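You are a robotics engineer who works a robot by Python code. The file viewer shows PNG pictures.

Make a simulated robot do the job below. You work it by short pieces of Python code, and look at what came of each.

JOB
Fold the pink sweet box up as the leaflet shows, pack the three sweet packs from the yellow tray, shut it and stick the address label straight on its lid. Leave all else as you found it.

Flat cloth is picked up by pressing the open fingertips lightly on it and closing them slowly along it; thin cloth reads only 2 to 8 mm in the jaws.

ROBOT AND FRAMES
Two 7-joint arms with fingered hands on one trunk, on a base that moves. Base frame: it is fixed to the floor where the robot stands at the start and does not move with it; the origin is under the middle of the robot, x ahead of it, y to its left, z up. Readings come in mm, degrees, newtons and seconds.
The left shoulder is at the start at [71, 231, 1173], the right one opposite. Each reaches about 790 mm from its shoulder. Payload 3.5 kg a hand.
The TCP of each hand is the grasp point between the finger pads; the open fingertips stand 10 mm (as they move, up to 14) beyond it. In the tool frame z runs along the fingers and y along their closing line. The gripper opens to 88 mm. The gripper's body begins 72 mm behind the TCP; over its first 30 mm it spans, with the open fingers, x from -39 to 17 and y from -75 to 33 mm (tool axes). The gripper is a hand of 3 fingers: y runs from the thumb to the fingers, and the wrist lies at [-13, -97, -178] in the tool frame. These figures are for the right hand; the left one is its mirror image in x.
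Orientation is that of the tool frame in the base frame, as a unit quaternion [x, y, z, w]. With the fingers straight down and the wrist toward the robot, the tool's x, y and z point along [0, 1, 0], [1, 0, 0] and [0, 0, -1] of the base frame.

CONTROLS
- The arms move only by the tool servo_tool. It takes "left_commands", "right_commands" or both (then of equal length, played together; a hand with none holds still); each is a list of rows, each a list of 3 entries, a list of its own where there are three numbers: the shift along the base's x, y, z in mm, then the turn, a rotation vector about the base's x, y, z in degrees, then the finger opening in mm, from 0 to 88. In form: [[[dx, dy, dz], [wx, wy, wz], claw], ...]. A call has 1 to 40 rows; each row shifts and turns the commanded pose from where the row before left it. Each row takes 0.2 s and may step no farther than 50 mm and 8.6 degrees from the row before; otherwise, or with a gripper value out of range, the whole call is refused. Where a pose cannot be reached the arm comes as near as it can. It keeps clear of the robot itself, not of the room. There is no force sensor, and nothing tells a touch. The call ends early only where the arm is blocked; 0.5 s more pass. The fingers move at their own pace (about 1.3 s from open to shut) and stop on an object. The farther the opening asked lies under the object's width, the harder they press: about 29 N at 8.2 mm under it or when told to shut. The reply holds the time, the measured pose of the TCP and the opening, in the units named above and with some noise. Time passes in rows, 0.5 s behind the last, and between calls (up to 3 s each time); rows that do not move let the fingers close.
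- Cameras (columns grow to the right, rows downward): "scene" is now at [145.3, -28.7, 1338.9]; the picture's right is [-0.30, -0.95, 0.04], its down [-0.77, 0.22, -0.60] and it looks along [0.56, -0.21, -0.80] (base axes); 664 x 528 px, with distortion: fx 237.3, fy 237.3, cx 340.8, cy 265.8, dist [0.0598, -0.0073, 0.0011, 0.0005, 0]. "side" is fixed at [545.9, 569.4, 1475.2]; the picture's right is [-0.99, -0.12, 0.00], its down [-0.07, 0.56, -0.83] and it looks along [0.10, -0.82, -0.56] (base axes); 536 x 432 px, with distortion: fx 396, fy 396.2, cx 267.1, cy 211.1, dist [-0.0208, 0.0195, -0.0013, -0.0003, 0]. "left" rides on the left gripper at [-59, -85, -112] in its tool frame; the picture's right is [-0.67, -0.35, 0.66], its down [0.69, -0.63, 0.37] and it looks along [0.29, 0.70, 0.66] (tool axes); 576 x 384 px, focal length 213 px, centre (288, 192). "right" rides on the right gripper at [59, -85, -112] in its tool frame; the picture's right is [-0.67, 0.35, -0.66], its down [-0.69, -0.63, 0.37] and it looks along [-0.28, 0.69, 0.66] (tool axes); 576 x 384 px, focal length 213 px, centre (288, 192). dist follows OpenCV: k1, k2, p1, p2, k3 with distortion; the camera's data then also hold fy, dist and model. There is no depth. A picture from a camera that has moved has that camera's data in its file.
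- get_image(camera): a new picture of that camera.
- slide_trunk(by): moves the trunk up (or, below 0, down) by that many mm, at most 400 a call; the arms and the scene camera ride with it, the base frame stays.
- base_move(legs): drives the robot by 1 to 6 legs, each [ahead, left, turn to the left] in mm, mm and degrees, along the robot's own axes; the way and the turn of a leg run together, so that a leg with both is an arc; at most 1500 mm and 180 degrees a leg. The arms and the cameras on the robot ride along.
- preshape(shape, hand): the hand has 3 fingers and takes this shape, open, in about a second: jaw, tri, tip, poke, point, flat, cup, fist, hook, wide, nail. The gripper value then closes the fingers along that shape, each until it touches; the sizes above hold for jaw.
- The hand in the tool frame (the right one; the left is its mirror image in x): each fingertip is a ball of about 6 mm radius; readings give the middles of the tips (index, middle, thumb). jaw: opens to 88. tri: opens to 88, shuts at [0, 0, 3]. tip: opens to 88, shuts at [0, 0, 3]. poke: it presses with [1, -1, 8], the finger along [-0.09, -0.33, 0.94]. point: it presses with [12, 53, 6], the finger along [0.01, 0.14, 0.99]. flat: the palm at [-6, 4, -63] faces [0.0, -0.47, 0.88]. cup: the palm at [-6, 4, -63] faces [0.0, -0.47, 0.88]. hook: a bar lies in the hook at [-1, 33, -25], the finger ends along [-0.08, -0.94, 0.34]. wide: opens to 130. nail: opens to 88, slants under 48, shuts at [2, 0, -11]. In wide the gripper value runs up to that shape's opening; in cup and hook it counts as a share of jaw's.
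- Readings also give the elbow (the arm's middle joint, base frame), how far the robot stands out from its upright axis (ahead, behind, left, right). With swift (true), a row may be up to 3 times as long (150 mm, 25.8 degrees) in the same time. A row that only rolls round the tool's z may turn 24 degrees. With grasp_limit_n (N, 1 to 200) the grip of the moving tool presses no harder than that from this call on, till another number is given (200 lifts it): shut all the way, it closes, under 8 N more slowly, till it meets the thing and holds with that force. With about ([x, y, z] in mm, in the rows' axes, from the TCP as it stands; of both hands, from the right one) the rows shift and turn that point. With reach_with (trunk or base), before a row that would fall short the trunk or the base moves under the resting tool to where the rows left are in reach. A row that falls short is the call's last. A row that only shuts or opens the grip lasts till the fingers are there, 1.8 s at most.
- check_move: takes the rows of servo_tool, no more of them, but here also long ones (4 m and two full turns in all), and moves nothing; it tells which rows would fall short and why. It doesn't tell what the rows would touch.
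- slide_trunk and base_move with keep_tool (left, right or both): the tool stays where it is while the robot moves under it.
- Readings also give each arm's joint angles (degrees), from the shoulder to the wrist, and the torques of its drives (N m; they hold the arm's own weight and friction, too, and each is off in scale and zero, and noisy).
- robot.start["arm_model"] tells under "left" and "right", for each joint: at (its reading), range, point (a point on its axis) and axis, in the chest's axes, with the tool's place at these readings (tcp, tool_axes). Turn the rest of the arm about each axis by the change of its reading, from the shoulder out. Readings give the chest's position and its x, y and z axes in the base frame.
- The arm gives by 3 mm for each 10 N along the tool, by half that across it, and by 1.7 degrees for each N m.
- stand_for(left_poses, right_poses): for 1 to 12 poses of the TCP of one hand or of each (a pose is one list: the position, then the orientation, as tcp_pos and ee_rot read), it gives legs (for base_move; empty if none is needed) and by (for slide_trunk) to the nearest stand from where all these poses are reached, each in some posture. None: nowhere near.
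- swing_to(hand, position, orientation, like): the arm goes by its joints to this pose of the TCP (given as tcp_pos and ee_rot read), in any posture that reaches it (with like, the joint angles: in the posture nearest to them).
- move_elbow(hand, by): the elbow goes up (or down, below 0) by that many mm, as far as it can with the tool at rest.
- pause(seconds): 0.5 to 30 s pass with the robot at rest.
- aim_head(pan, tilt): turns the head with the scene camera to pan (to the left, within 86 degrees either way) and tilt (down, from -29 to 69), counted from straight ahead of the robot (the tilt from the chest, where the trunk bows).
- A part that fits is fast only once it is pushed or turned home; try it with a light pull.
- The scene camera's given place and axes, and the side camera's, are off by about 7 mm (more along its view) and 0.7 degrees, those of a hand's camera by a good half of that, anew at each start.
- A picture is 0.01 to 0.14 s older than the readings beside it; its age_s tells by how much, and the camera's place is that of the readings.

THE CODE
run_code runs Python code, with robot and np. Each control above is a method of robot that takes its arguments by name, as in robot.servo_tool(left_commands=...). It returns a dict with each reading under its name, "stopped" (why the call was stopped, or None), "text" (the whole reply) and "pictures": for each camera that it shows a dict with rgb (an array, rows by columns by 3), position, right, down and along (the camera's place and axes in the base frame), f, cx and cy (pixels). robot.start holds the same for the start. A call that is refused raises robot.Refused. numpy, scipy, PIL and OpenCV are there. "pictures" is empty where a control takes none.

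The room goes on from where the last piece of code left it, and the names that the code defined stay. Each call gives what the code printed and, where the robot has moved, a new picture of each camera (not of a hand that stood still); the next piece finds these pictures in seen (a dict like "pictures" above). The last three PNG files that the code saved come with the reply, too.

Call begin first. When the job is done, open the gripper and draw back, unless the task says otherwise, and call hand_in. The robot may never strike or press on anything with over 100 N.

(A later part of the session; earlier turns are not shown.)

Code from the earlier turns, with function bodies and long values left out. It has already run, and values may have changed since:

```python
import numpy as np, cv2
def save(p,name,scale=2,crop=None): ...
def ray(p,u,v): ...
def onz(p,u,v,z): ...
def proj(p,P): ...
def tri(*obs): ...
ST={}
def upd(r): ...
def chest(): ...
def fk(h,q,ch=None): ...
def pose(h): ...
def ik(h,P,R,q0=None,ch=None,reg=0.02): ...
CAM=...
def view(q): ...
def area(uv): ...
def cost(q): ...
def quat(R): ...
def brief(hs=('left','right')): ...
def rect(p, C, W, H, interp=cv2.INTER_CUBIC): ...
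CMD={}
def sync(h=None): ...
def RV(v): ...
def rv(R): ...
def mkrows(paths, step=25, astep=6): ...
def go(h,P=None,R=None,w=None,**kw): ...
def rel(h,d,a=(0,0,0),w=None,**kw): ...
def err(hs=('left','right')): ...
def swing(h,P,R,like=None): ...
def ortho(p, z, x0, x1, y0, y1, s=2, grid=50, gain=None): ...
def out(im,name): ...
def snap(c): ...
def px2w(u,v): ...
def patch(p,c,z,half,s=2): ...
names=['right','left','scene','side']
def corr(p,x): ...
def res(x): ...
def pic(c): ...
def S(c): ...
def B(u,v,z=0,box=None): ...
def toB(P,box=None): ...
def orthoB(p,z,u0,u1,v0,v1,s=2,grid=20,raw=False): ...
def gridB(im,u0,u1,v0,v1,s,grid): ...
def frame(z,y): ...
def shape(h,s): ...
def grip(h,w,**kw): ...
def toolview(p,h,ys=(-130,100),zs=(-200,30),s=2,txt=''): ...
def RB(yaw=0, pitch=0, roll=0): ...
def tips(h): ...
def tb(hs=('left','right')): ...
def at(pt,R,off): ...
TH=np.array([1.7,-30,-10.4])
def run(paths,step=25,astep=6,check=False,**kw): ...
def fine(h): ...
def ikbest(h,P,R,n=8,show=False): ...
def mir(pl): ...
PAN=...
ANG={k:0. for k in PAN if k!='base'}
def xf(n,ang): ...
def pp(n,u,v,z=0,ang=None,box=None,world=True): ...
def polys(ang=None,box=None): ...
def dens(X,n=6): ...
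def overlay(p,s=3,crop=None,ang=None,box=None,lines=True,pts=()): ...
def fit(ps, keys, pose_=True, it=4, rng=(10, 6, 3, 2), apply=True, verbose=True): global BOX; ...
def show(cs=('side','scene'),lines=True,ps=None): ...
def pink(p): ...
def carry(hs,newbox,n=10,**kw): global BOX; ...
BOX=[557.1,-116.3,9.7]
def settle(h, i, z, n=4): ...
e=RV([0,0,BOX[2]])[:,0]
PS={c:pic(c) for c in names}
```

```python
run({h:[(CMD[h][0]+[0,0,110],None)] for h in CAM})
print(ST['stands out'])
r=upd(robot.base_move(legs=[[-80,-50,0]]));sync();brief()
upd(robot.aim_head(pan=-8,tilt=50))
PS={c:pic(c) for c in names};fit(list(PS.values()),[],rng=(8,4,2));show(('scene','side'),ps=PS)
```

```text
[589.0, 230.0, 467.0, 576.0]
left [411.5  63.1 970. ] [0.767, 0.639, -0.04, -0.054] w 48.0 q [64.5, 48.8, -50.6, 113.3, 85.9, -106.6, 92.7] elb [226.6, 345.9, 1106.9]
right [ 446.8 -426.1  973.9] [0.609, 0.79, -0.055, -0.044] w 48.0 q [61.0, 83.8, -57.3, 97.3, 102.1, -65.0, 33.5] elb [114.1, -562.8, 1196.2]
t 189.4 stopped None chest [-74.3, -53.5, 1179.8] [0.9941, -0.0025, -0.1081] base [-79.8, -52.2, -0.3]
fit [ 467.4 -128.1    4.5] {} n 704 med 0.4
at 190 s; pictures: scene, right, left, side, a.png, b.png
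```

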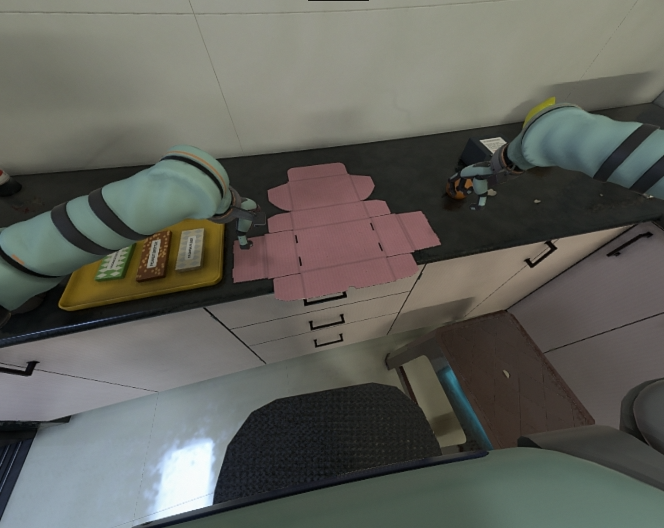

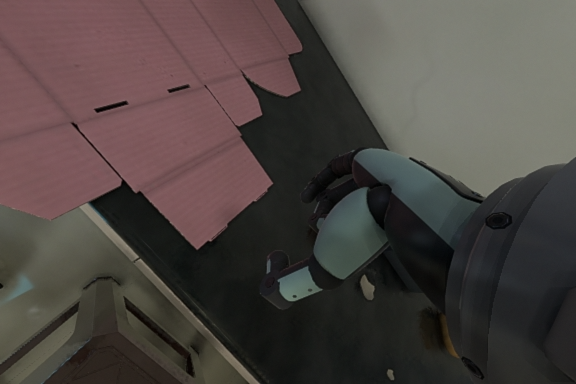

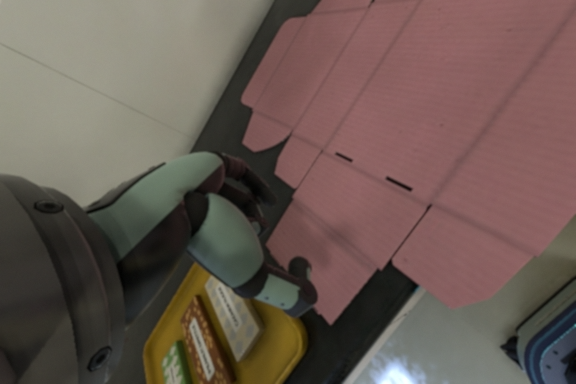

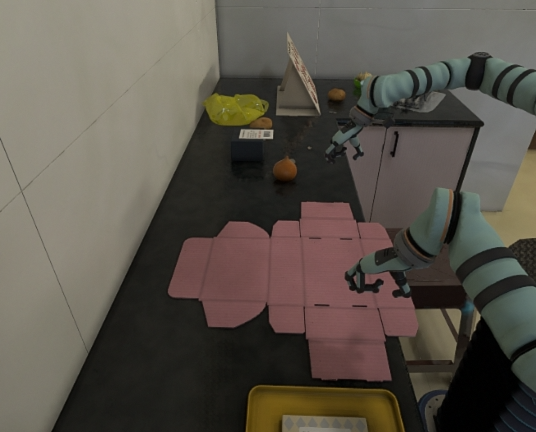

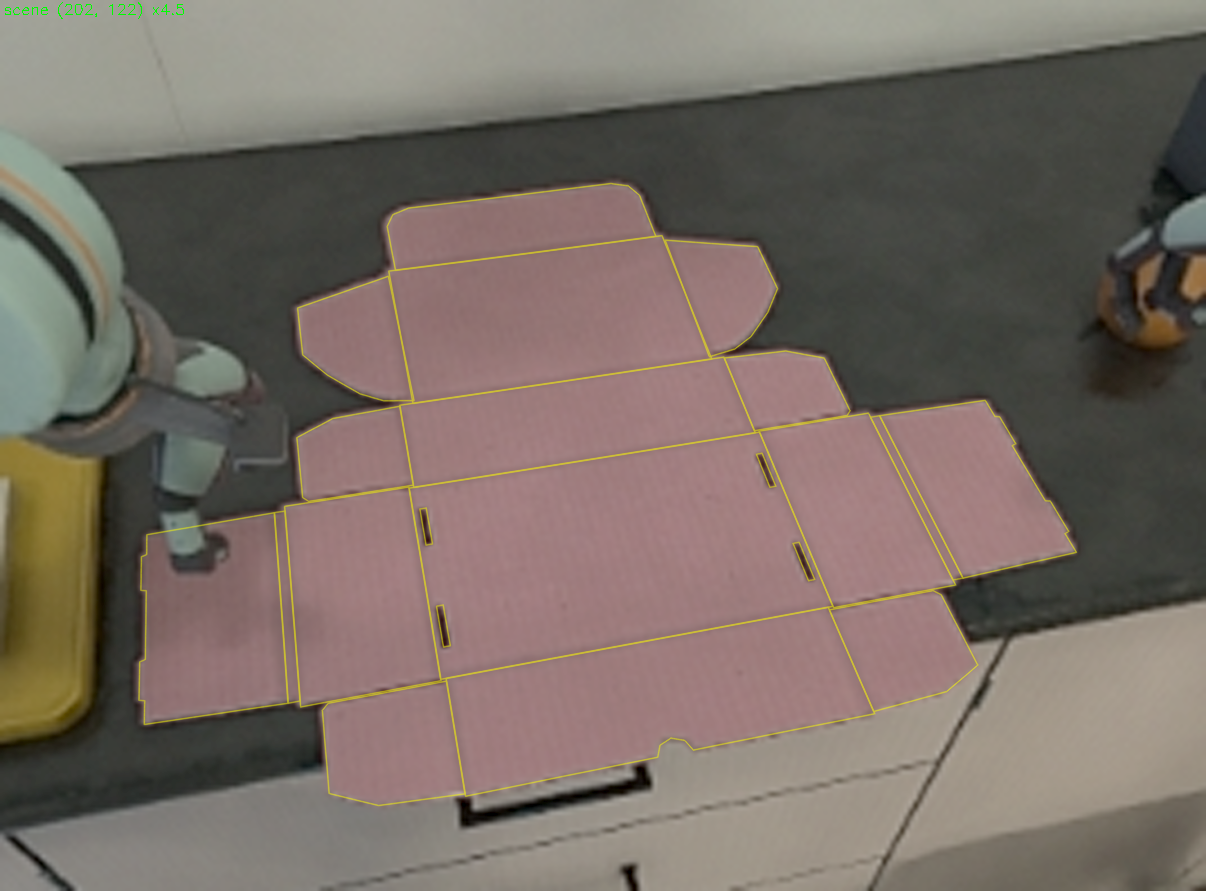

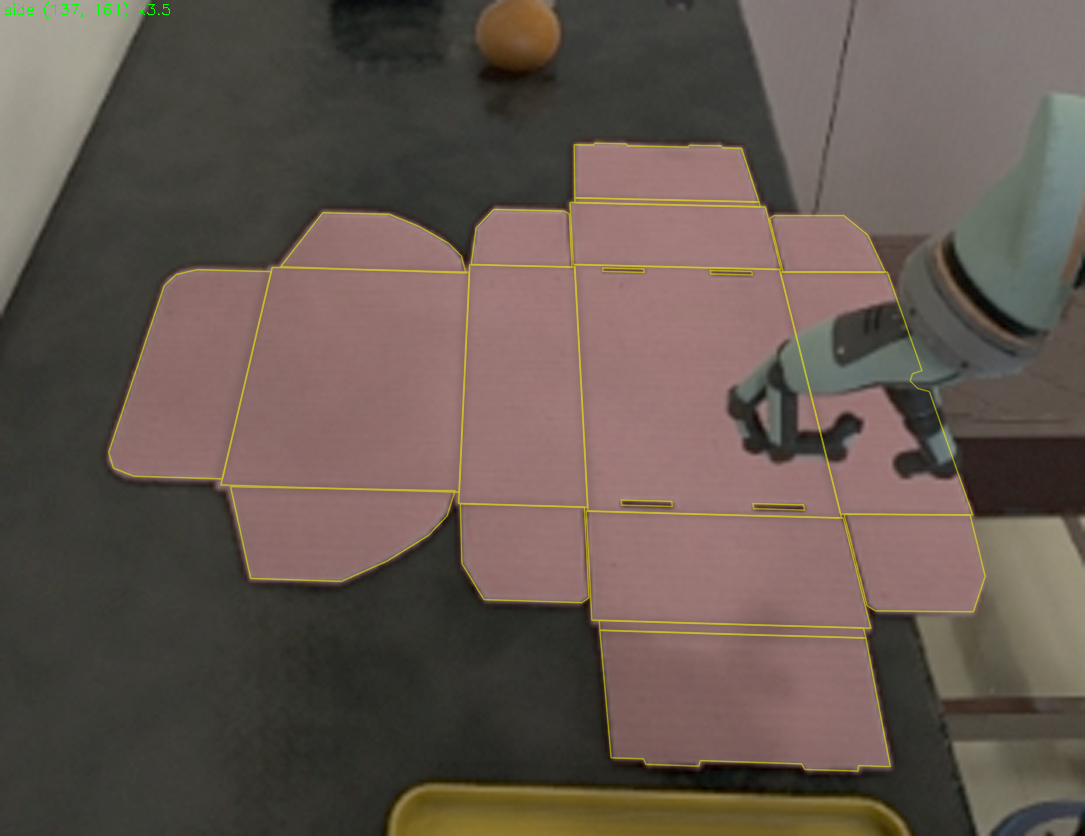

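```python
shape('left','jaw');grip('left',70)
run({'left':[(B(5,55,80),RB(-75)),(B(5,55,30),RB(-75))]});fine('left');go('left',B(5,55,5),step=8)
R=RB(15,35);P,_=at(B(-185,-50,60),R,TH)
q=ikbest('right',P,R,show=True)
run({'right':[(B(-80,-150,130),RB(15,15)),(P,R)]});
go('right',*at(B(-175,-50,-14),R,TH));fine('right')
go('right',*at(B(-143,-50,-13),R,TH),step=8);tb()
def Fpt(a,r=67,o=7.5,v=-50): return pp('F',-75-r,v,-1-o,ang={'F':a})
run({'right':[at(Fpt(a),RB(15,35-a*.15),TH) for a in range(0,61,6)]},step=8);tb()
ANG['F']=60;PS={c:pic(c) for c in names};fit(list(PS.values()),['F']);show(('left','side','right'),ps=PS)
```

```text
34.3 [  3.  40. -32. 141.   5. -60.  60.] 0.1 [ -24. -473.  935.]
34.3 [  3.  40. -32. 141.   5. -60.  60.] 0.1 [ -23. -473.  936.]
36.9 [  6.  44. -36. 141.   2. -61.  67.] 0.5 [  -8. -489.  949.]
left tipsB [[11.5, 15.2, 8.3], [25.1, 18.4, 8.5], [-5.3, 96.4, 7.8]] dev [0.4 0.7 5.8] [-0.4 -0.8  0.5] w 68.8 q [ 60.  22. -47.  72.  87. -71.  -5.] elb [ 240.  227. 1031.]
right tipsB [[-92.1, -37.1, 20.4], [-133.7, -56.5, 26.1], [-140.5, -50.5, -13.6]] dev [ 2.3  1.7 -0.7] [-0.  -0.2 -0.2] w 48.0 q [ 23.  52. -58. 124. -16. -57.  97.] elb [  67. -508.  988.]
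left tipsB [[11.8, 15.1, 8.3], [25.4, 18.3, 8.5], [-5.2, 95.4, 8.3]] dev [0.6 0.6 5.8] [-0.4 -0.8  0.6] w 68.5 q [ 60.  22. -47.  72.  86. -71.  -5.] elb [ 240.  227. 1031.]
right tipsB [[-61.3, -36.0, 78.6], [-101.4, -55.3, 91.4], [-114.3, -50.7, 53.7]] dev [ 0.5  1.5 -0.5] [0.  0.  0.2] w 47.2 q [ 38.  57. -56. 129.  18. -68.  88.] elb [ 126. -514. 1034.]
fit [ 471.  -129.5    5. ] {'F': np.float64(57.3)} n 755 med 0.54
at 206 s; pictures: scene, right, left, side, a.png, b.png, c.png
```

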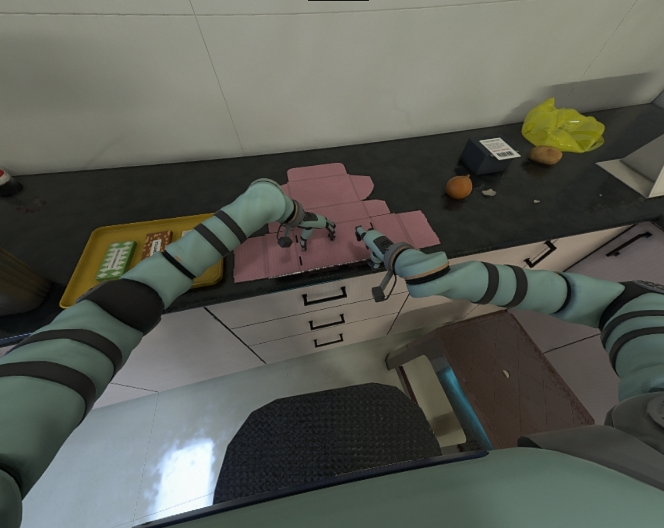

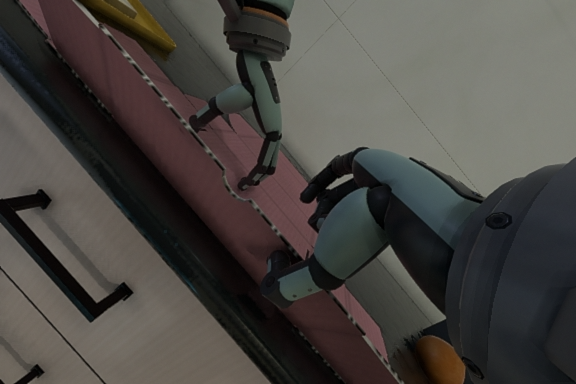

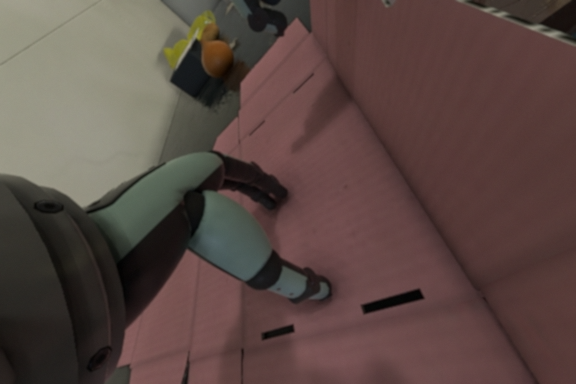

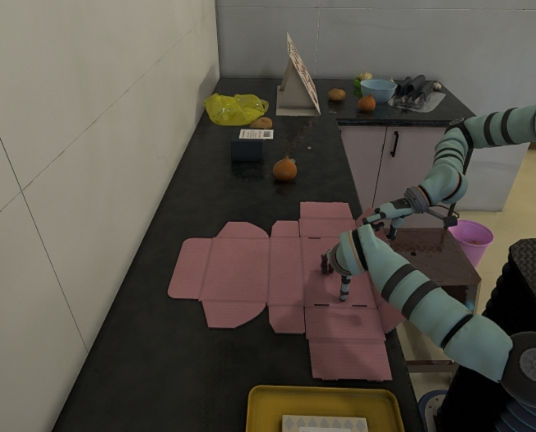

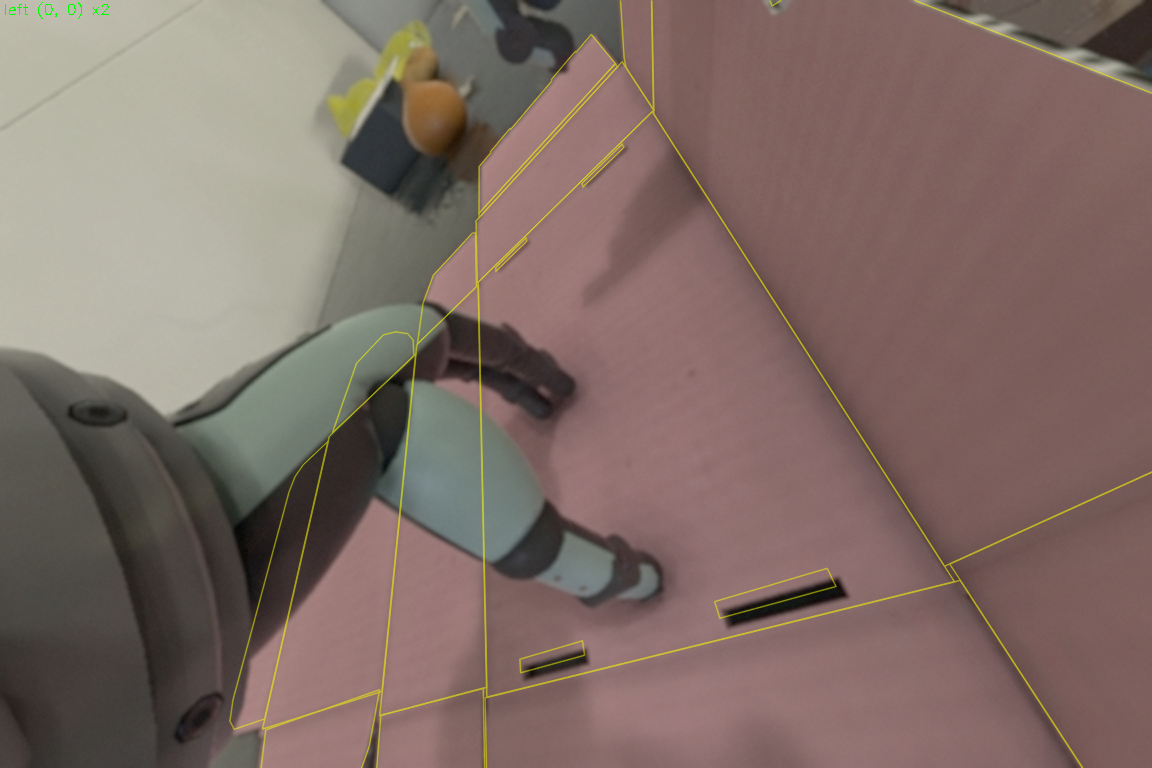

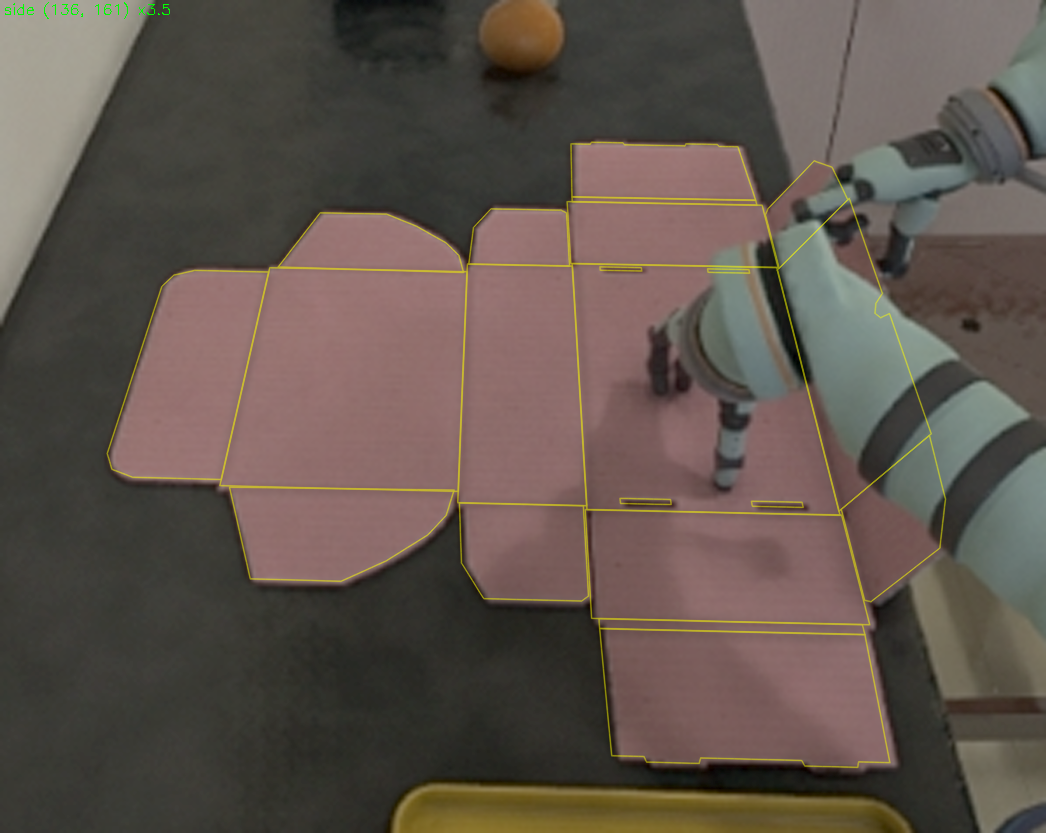

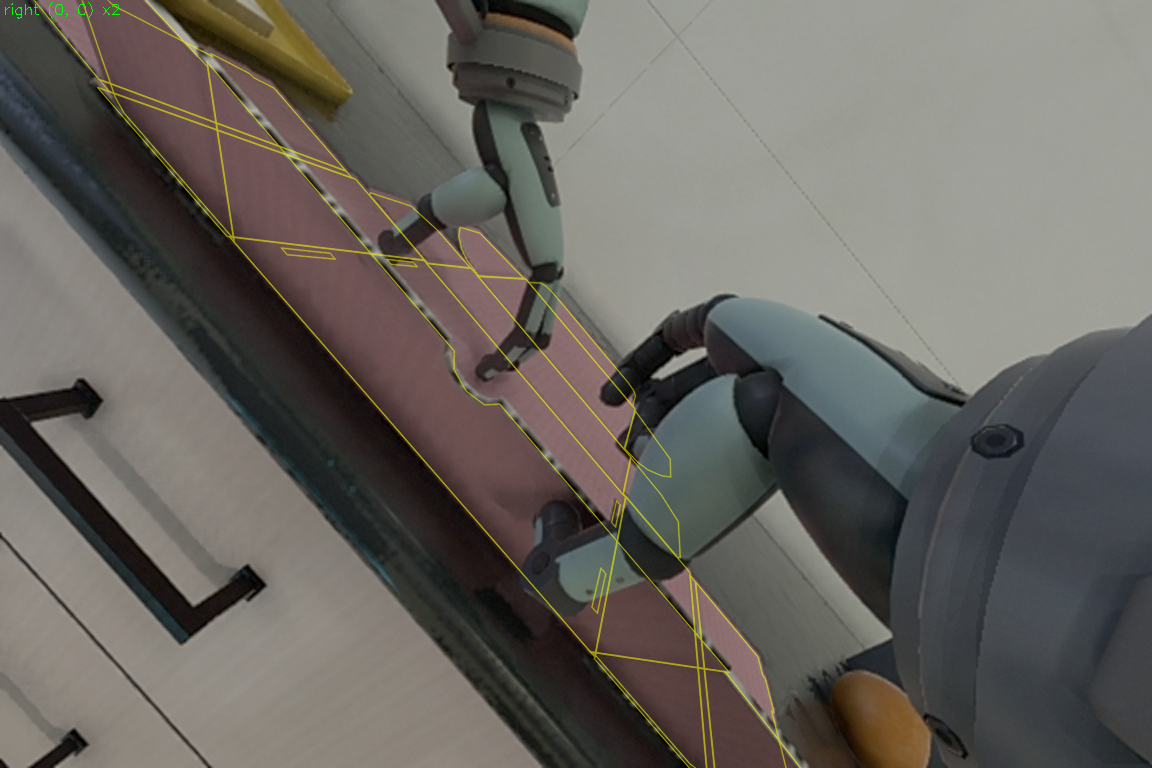

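```python
def scan(ps,key,lo,hi,st=4):
    # coarse search of one angle by silhouette agreement
    M=[pink(p)>.4 for p in ps];best=[]
    for a in np.arange(lo,hi+.1,st):
        pl=polys({key:a});sc=0
        for p,m in zip(ps,M):
            sil=np.zeros(m.shape,'uint8')
            for n in PAN:
                X=dens(pl[n],10);X=X[((X-p['position'])@p['along'])>15]
                if len(X)>2: cv2.fillPoly(sil,[(proj(p,X)*8).astype('int32')],1,shift=3)
            sc+=((sil>0)&m).sum()/max(1,m.sum())-0.3*((sil>0)&~m).sum()/max(1,m.sum())
        best.append((sc,a))
    ANG[key]=float(max(best)[1]);return ANG[key]
def look(): 
    global PS
    PS={c:pic(c) for c in names};return list(PS.values())
def Fmove(a0,a1):
    run({'right':[at(Fpt(a),RB(15,35-a*.15),TH) for a in np.linspace(a0,a1,int(abs(a1-a0)/6)+2)[1:]]},step=8)
BOX=[469,-128.5,4.7]
Fmove(60,15);L_=look();print(scan(L_,'F',0,70));fit(L_,['F'],rng=(6,3,2));out(overlay(PS['right'],2),'a.png')
Fmove(15,100);L_=look();print(scan(L_,'F',60,120));fit(L_,['F'],rng=(6,3,2));tb()
Fmove(100,45);L_=look();print(scan(L_,'F',30,120));fit(L_,['F'],rng=(6,3,2));out(overlay(PS['right'],2),'b.png');out(overlay(PS['side'],3),'c.png')
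```

```text
32.0
fit [ 469.2 -129.4    5.1] {'F': np.float64(32.4)} n 672 med 0.68
104.0
fit [ 469.2 -129.     5.1] {'F': np.float64(102.5)} n 681 med 0.56
left tipsB [[10.1, 18.8, 4.8], [24.3, 20.3, 6.0], [-6.3, 96.4, 6.3]] dev [0.9 0.9 4.2] [-0.3 -0.5  0.5] w 68.5 q [ 60.  22. -47.  72.  87. -71.  -4.] elb [ 240.  225. 1030.]
right tipsB [[-13.8, -36.6, 85.7], [-52.4, -55.3, 103.0], [-69.6, -51.0, 66.7]] dev [ 1.3  0.9 -0.6] [ 0.1  0.2 -0.1] w 47.3 q [ 49.  56. -57. 120.  35. -67.  82.] elb [ 167. -495. 1066.]
62.0
fit [ 469.5 -129.9    5.4] {'F': np.float64(61.4)} n 648 med 0.61
at 214 s; pictures: scene, right, side, a.png, b.png, c.png
```

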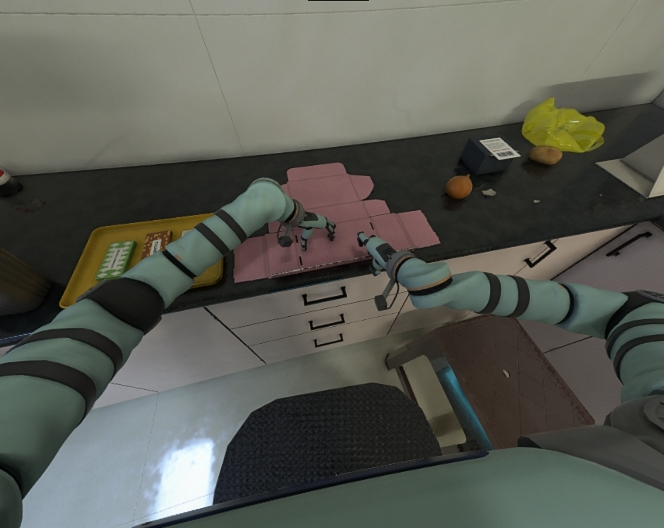

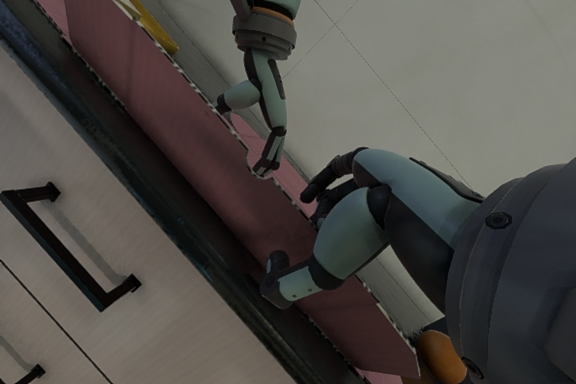

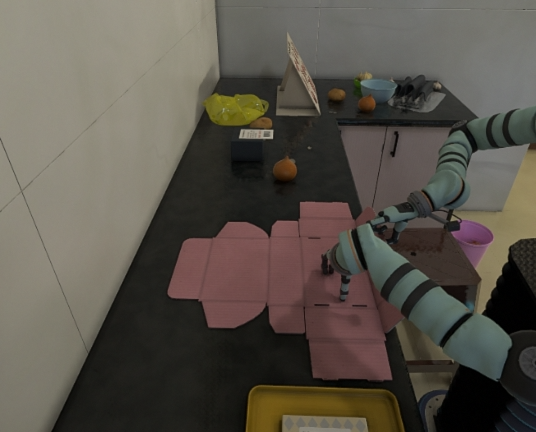

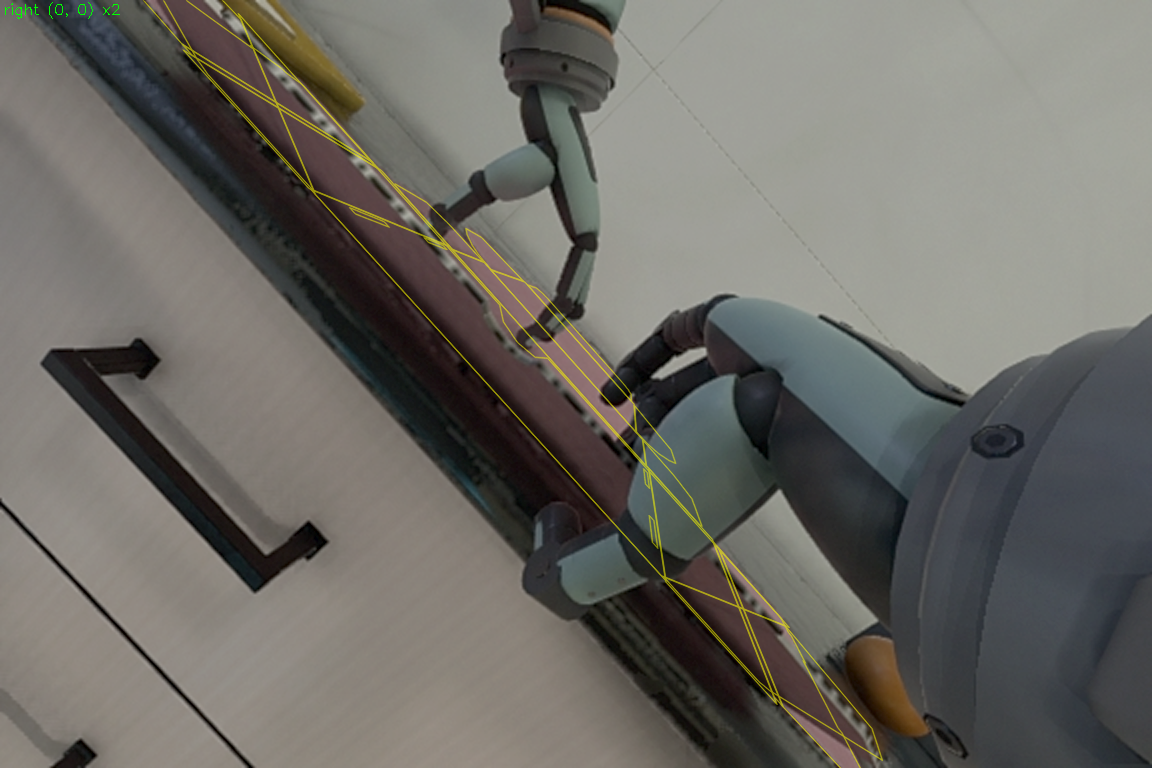

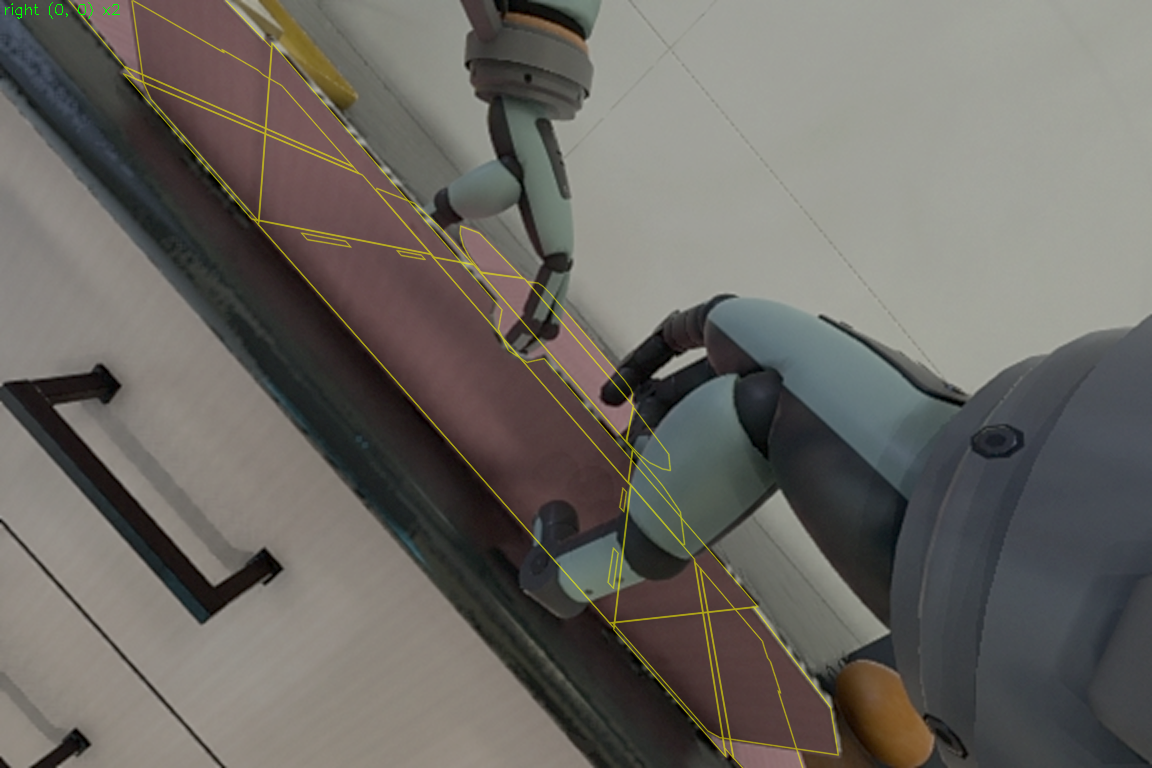

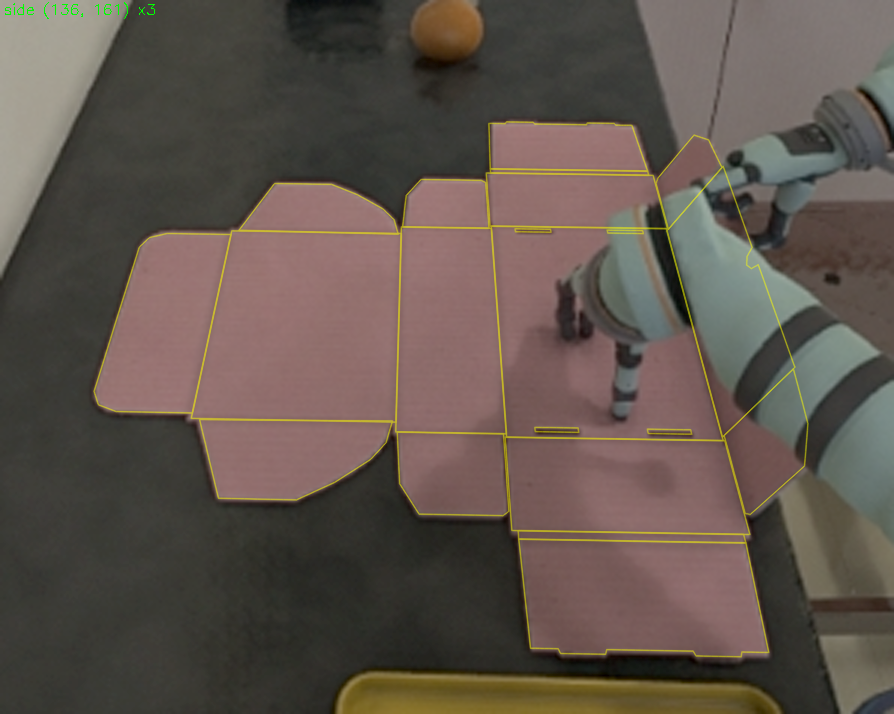

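```python
def mF(lo=40,hi=150):
    L_=look();scan([PS['right'],PS['side'],PS['scene']],'F',lo,hi);fit([PS['right'],PS['side'],PS['scene']],['F'],rng=(6,3,2))
mF(40,100)
Fmove(45,100);tq=np.array(ST['right_joint torques']);upd(robot.pause(seconds=10));print(tq,ST['right_joint torques'])
Fmove(100,50);mF(40,100)
upd(robot.pause(seconds=10));mF(40,100)
```

```text
fit [ 469.4 -129.8    5.3] {'F': np.float64(61.4)} n 597 med 0.53
[11.3  5.1  5.8  1.1 -0.8 -0.1 -0.1] [10.18, 4.83, 5.38, 1.68, -0.67, -0.06, 0.01]
fit [ 469.1 -129.7    5.3] {'F': np.float64(65.6)} n 601 med 0.5
fit [ 469.1 -129.7    5.3] {'F': np.float64(65.6)} n 600 med 0.5
at 239 s; pictures: scene, right, side
```

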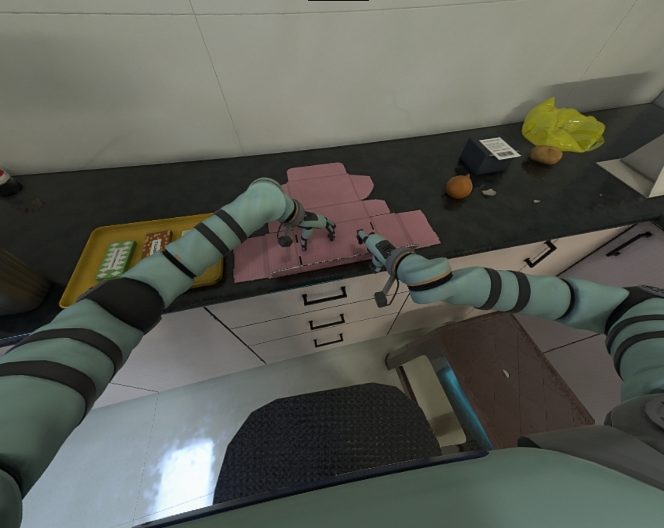

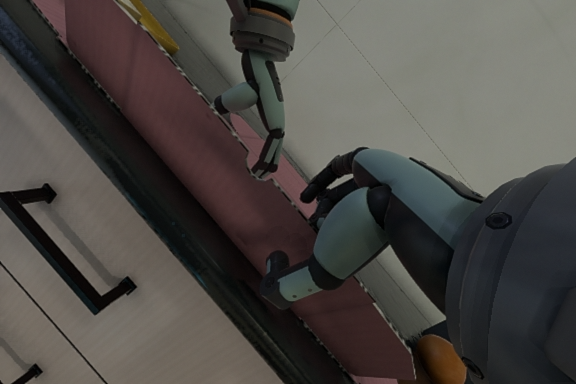

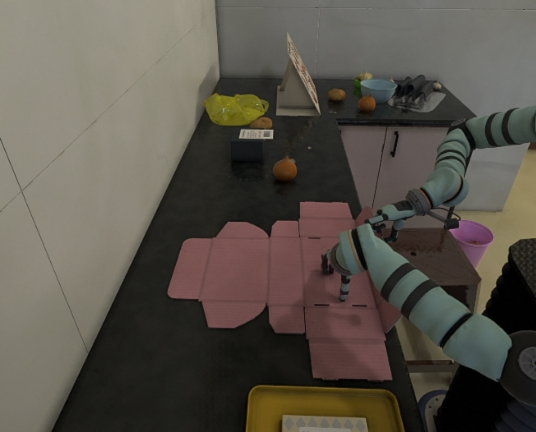

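```python
Fmove(50,100);upd(robot.pause(seconds=1));mF(80,120)
run({'right':[at(B(-85,-50,69),RB(15,25),TH),at(B(-100,-50,74),RB(15,25),TH),at(B(-150,-50,80),RB(15,25),TH)]},step=6);mF(40,110)
upd(robot.pause(seconds=5));mF(40,110);show(('right','side'),ps=PS)
```

```text
fit [ 469.4 -129.2    5.2] {'F': np.float64(104.1)} n 561 med 0.57
fit [ 468.5 -129.4    5.2] {'F': np.float64(76.4)} n 627 med 0.57
fit [ 468.5 -129.4    5.2] {'F': np.float64(76.4)} n 635 med 0.58
at 250 s; pictures: scene, right, side, a.png, b.png
```

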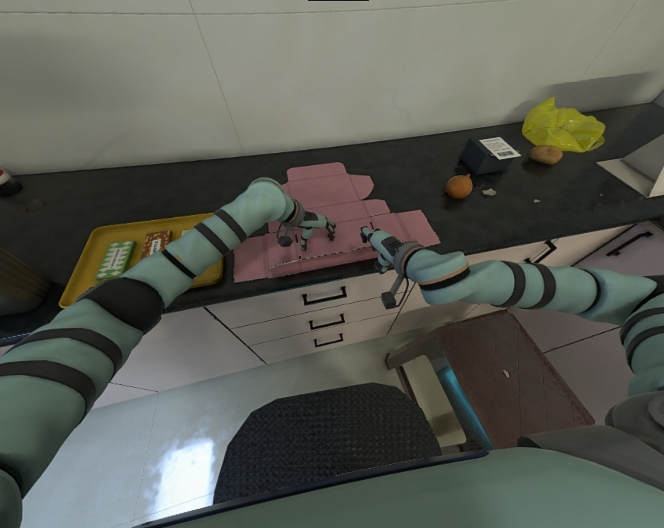

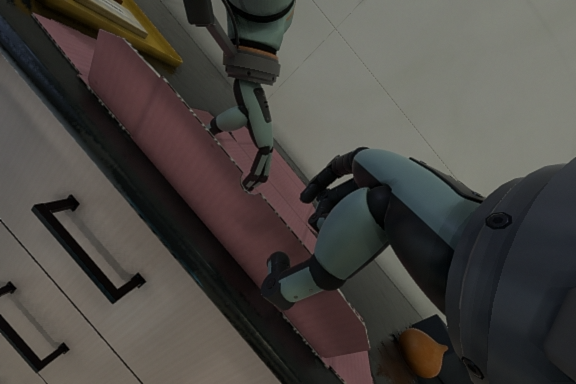

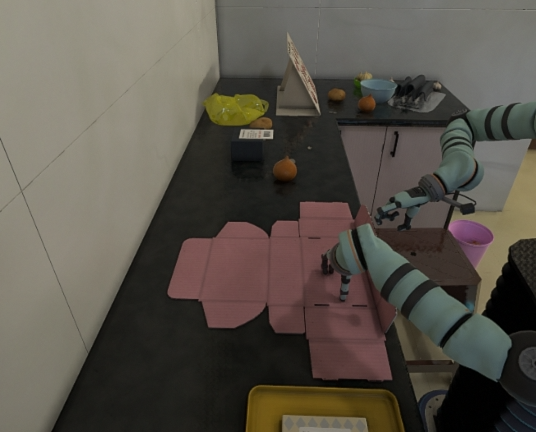

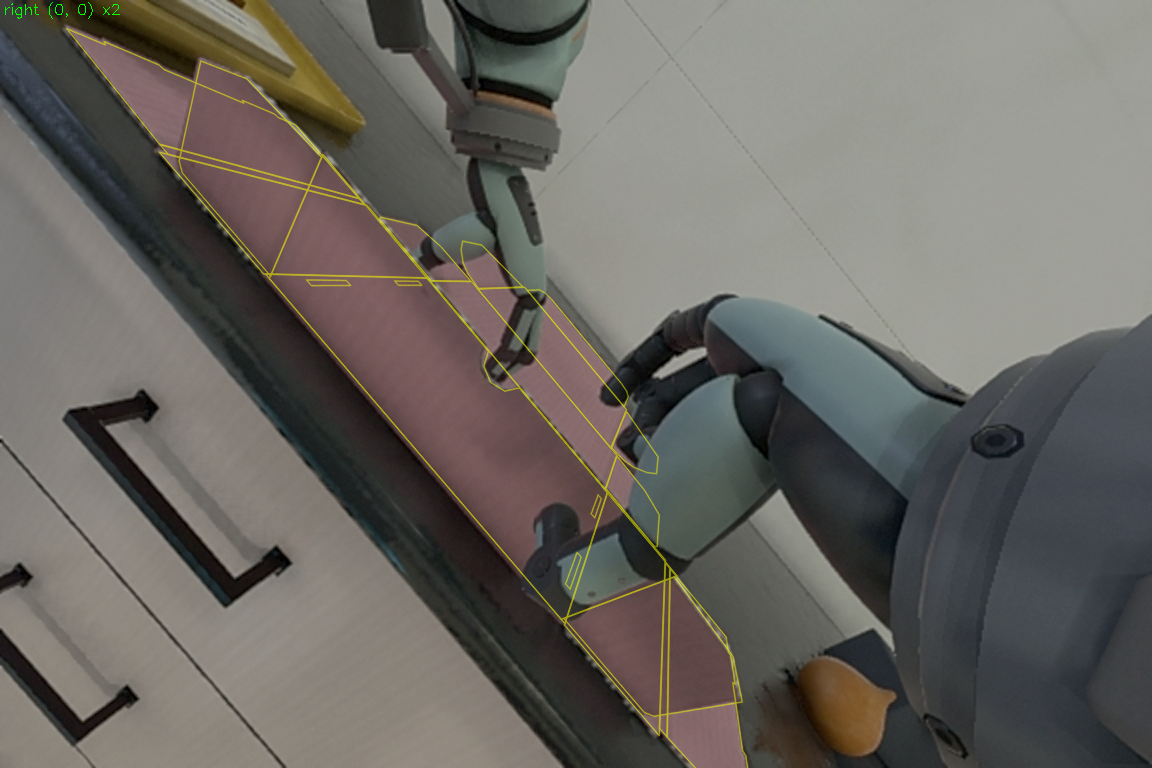

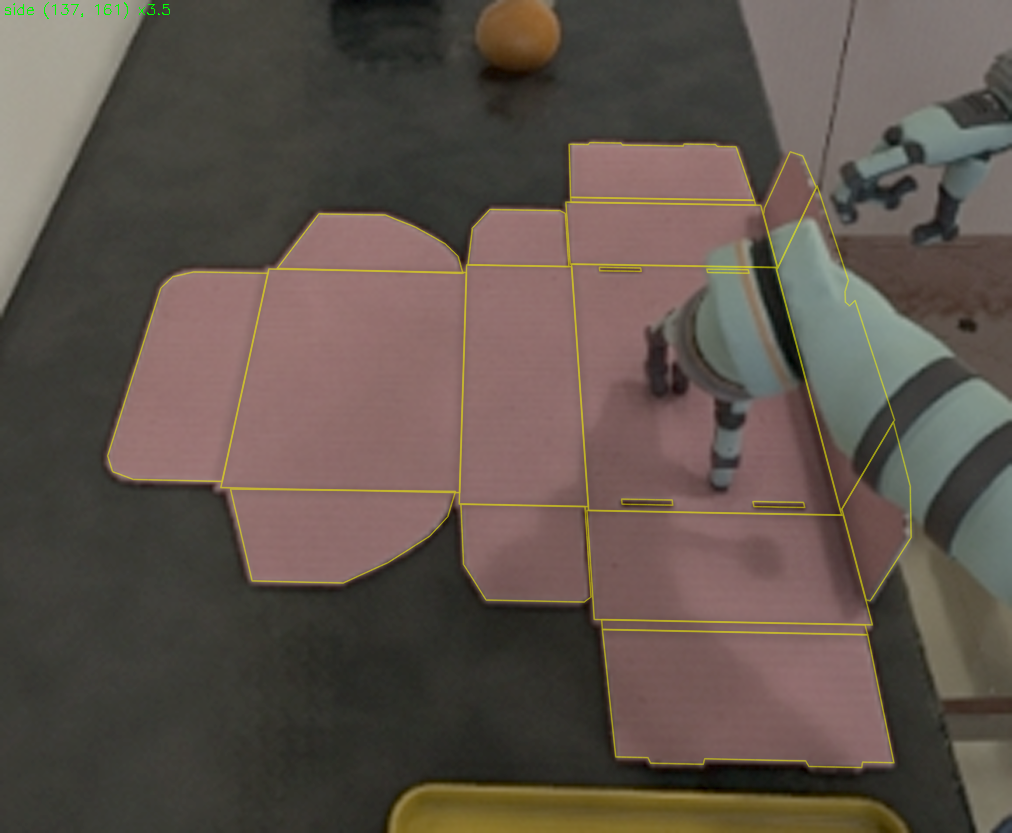

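```python
def Ffold(a):
    run({'right':[at(B(-120,-50,66),RB(15,25),TH),at(Fpt(70),RB(15,25),TH)]+[at(Fpt(x),RB(15,25),TH) for x in np.linspace(76,a,7)]},step=8);upd(robot.pause(seconds=1));mF(90,140)
    run({'right':[at(Fpt(100,69),RB(15,25),TH),at(B(-85,-50,71),RB(15,25),TH),at(B(-100,-50,76),RB(15,25),TH),at(B(-150,-50,82),RB(15,25),TH)]},step=6);mF(60,110)
Ffold(113);show(('right','side'),ps=PS)
```

```text
fit [ 468.6 -129.5    5.3] {'F': np.float64(108.0)} n 586 med 0.52
fit [ 470.3 -129.5    5.2] {'F': np.float64(84.5)} n 597 med 0.54
at 259 s; pictures: scene, side, a.png, b.png
```

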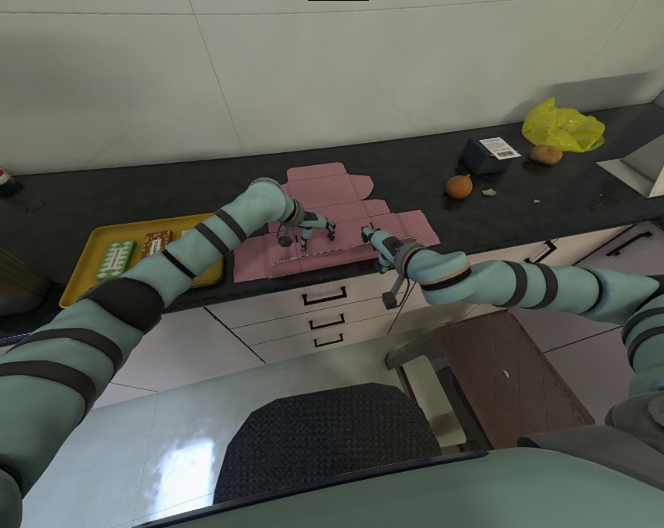

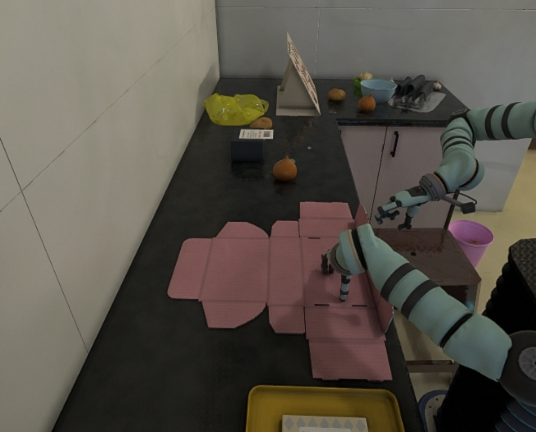

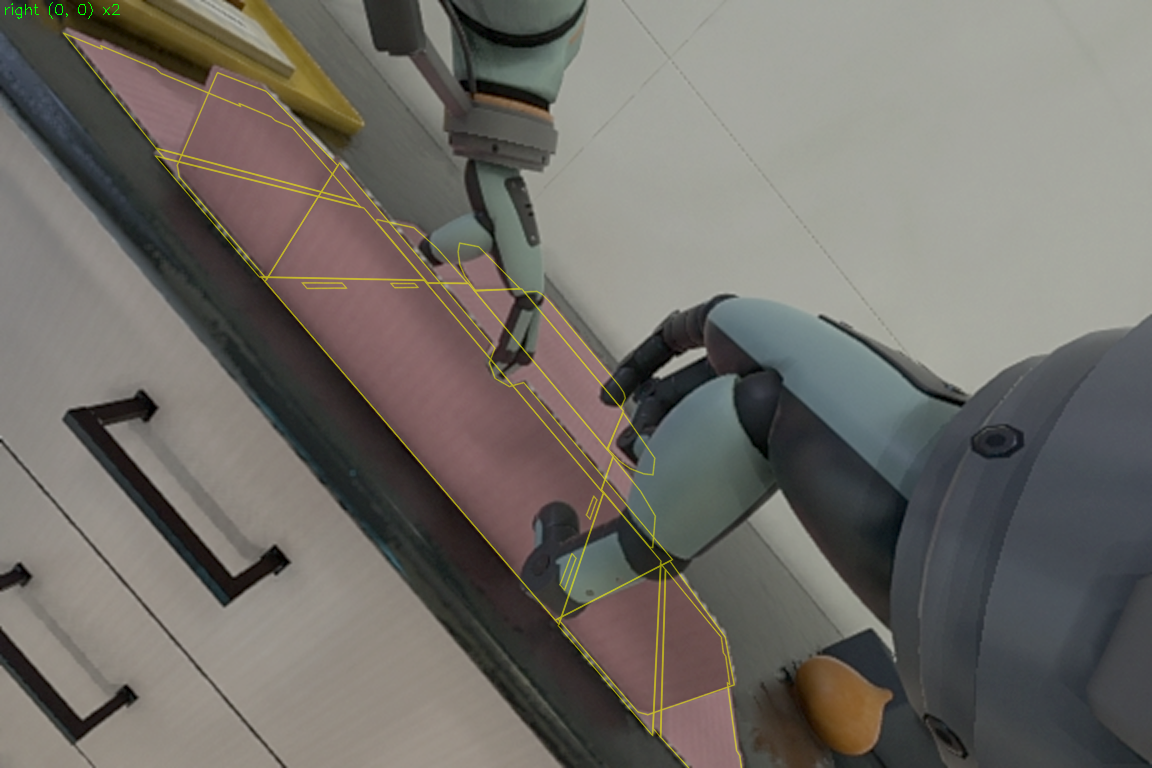

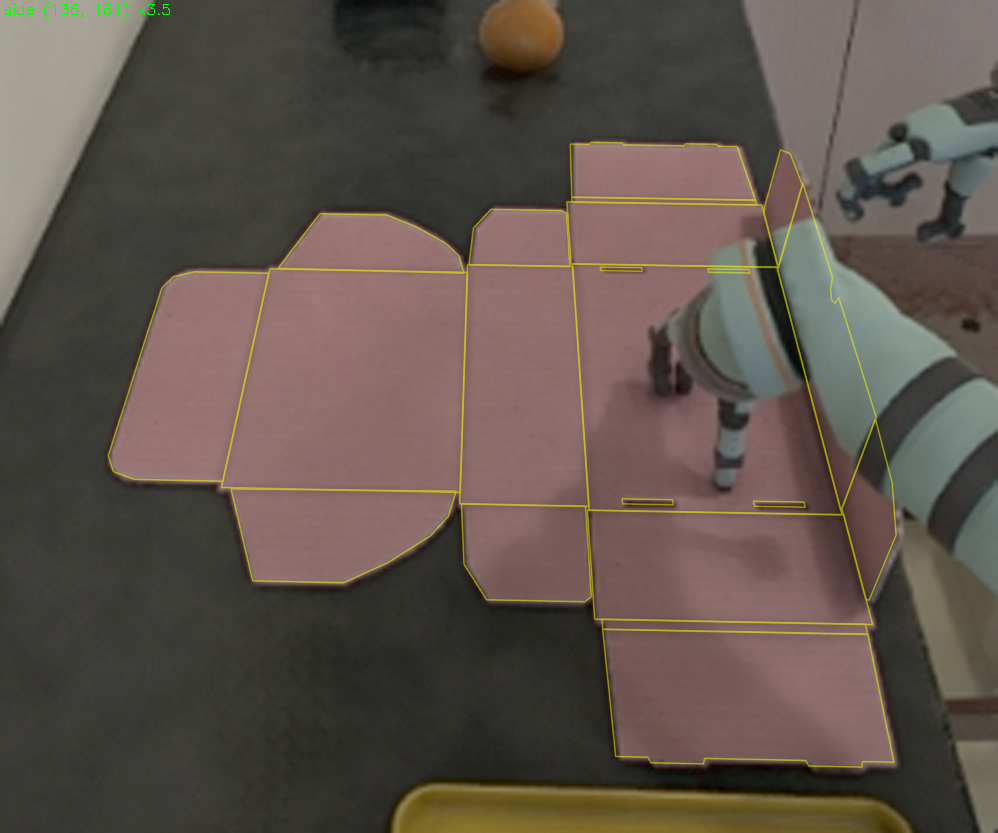

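```python
run({'left':[(CMD['left'][0]+[0,0,100],None),(B(20,230,130),RB(-55))],'right':[(CMD['right'][0]+[0,0,40],None),(B(-100,-40,150),RB(10,0))]})
r=upd(robot.base_move(legs=[[55,0,0]]));sync()
shape('right','jaw');grip('right',40);shape('left','flat')
L_=look();fit(L_,['F'],rng=(6,3,2));print(ST['robot x, y, heading'])
w=pp('F',-135,60,-1,world=False);print(w)
Rp=RB(0,0)@RV([-(ANG['F']-90),0,0]);print(Rp)
go('right',B(w[0]-5,60,120),RB(0,-5));fine('right');tb();show(('right','side'))
```

```text
fit [ 468.6 -126.8    5. ] {'F': np.float64(85.4)} n 822 med 0.56
[-20.9, -56.3, -0.1]
[-79.8  60.   58.8]
[[-0.1  1.  -0.1]
 [ 1.   0.1 -0. ]
 [ 0.  -0.1 -1. ]]
left tipsB [[116.8, 153.0, 150.4], [137.4, 158.0, 145.9], [77.5, 167.7, 168.6]] dev [-1.8  0.7  0.7] [-0.1 -0.1 -0. ] w 0.0 q [ 58.  51. -37.  97.  97. -82.  21.] elb [ 259.  370. 1089.]
right tipsB [[-57.9, 65.7, 113.2], [-58.8, 51.0, 112.3], [-111.0, 60.8, 118.0]] dev [ 0.9  0.7 -1.4] [ 0.1  0.  -0. ] w 39.8 q [  80.   38.  -70.  125.   90. -119.  134.] elb [ 324. -383. 1149.]
at 270 s; pictures: scene, right, left, side, a.png, b.png
```

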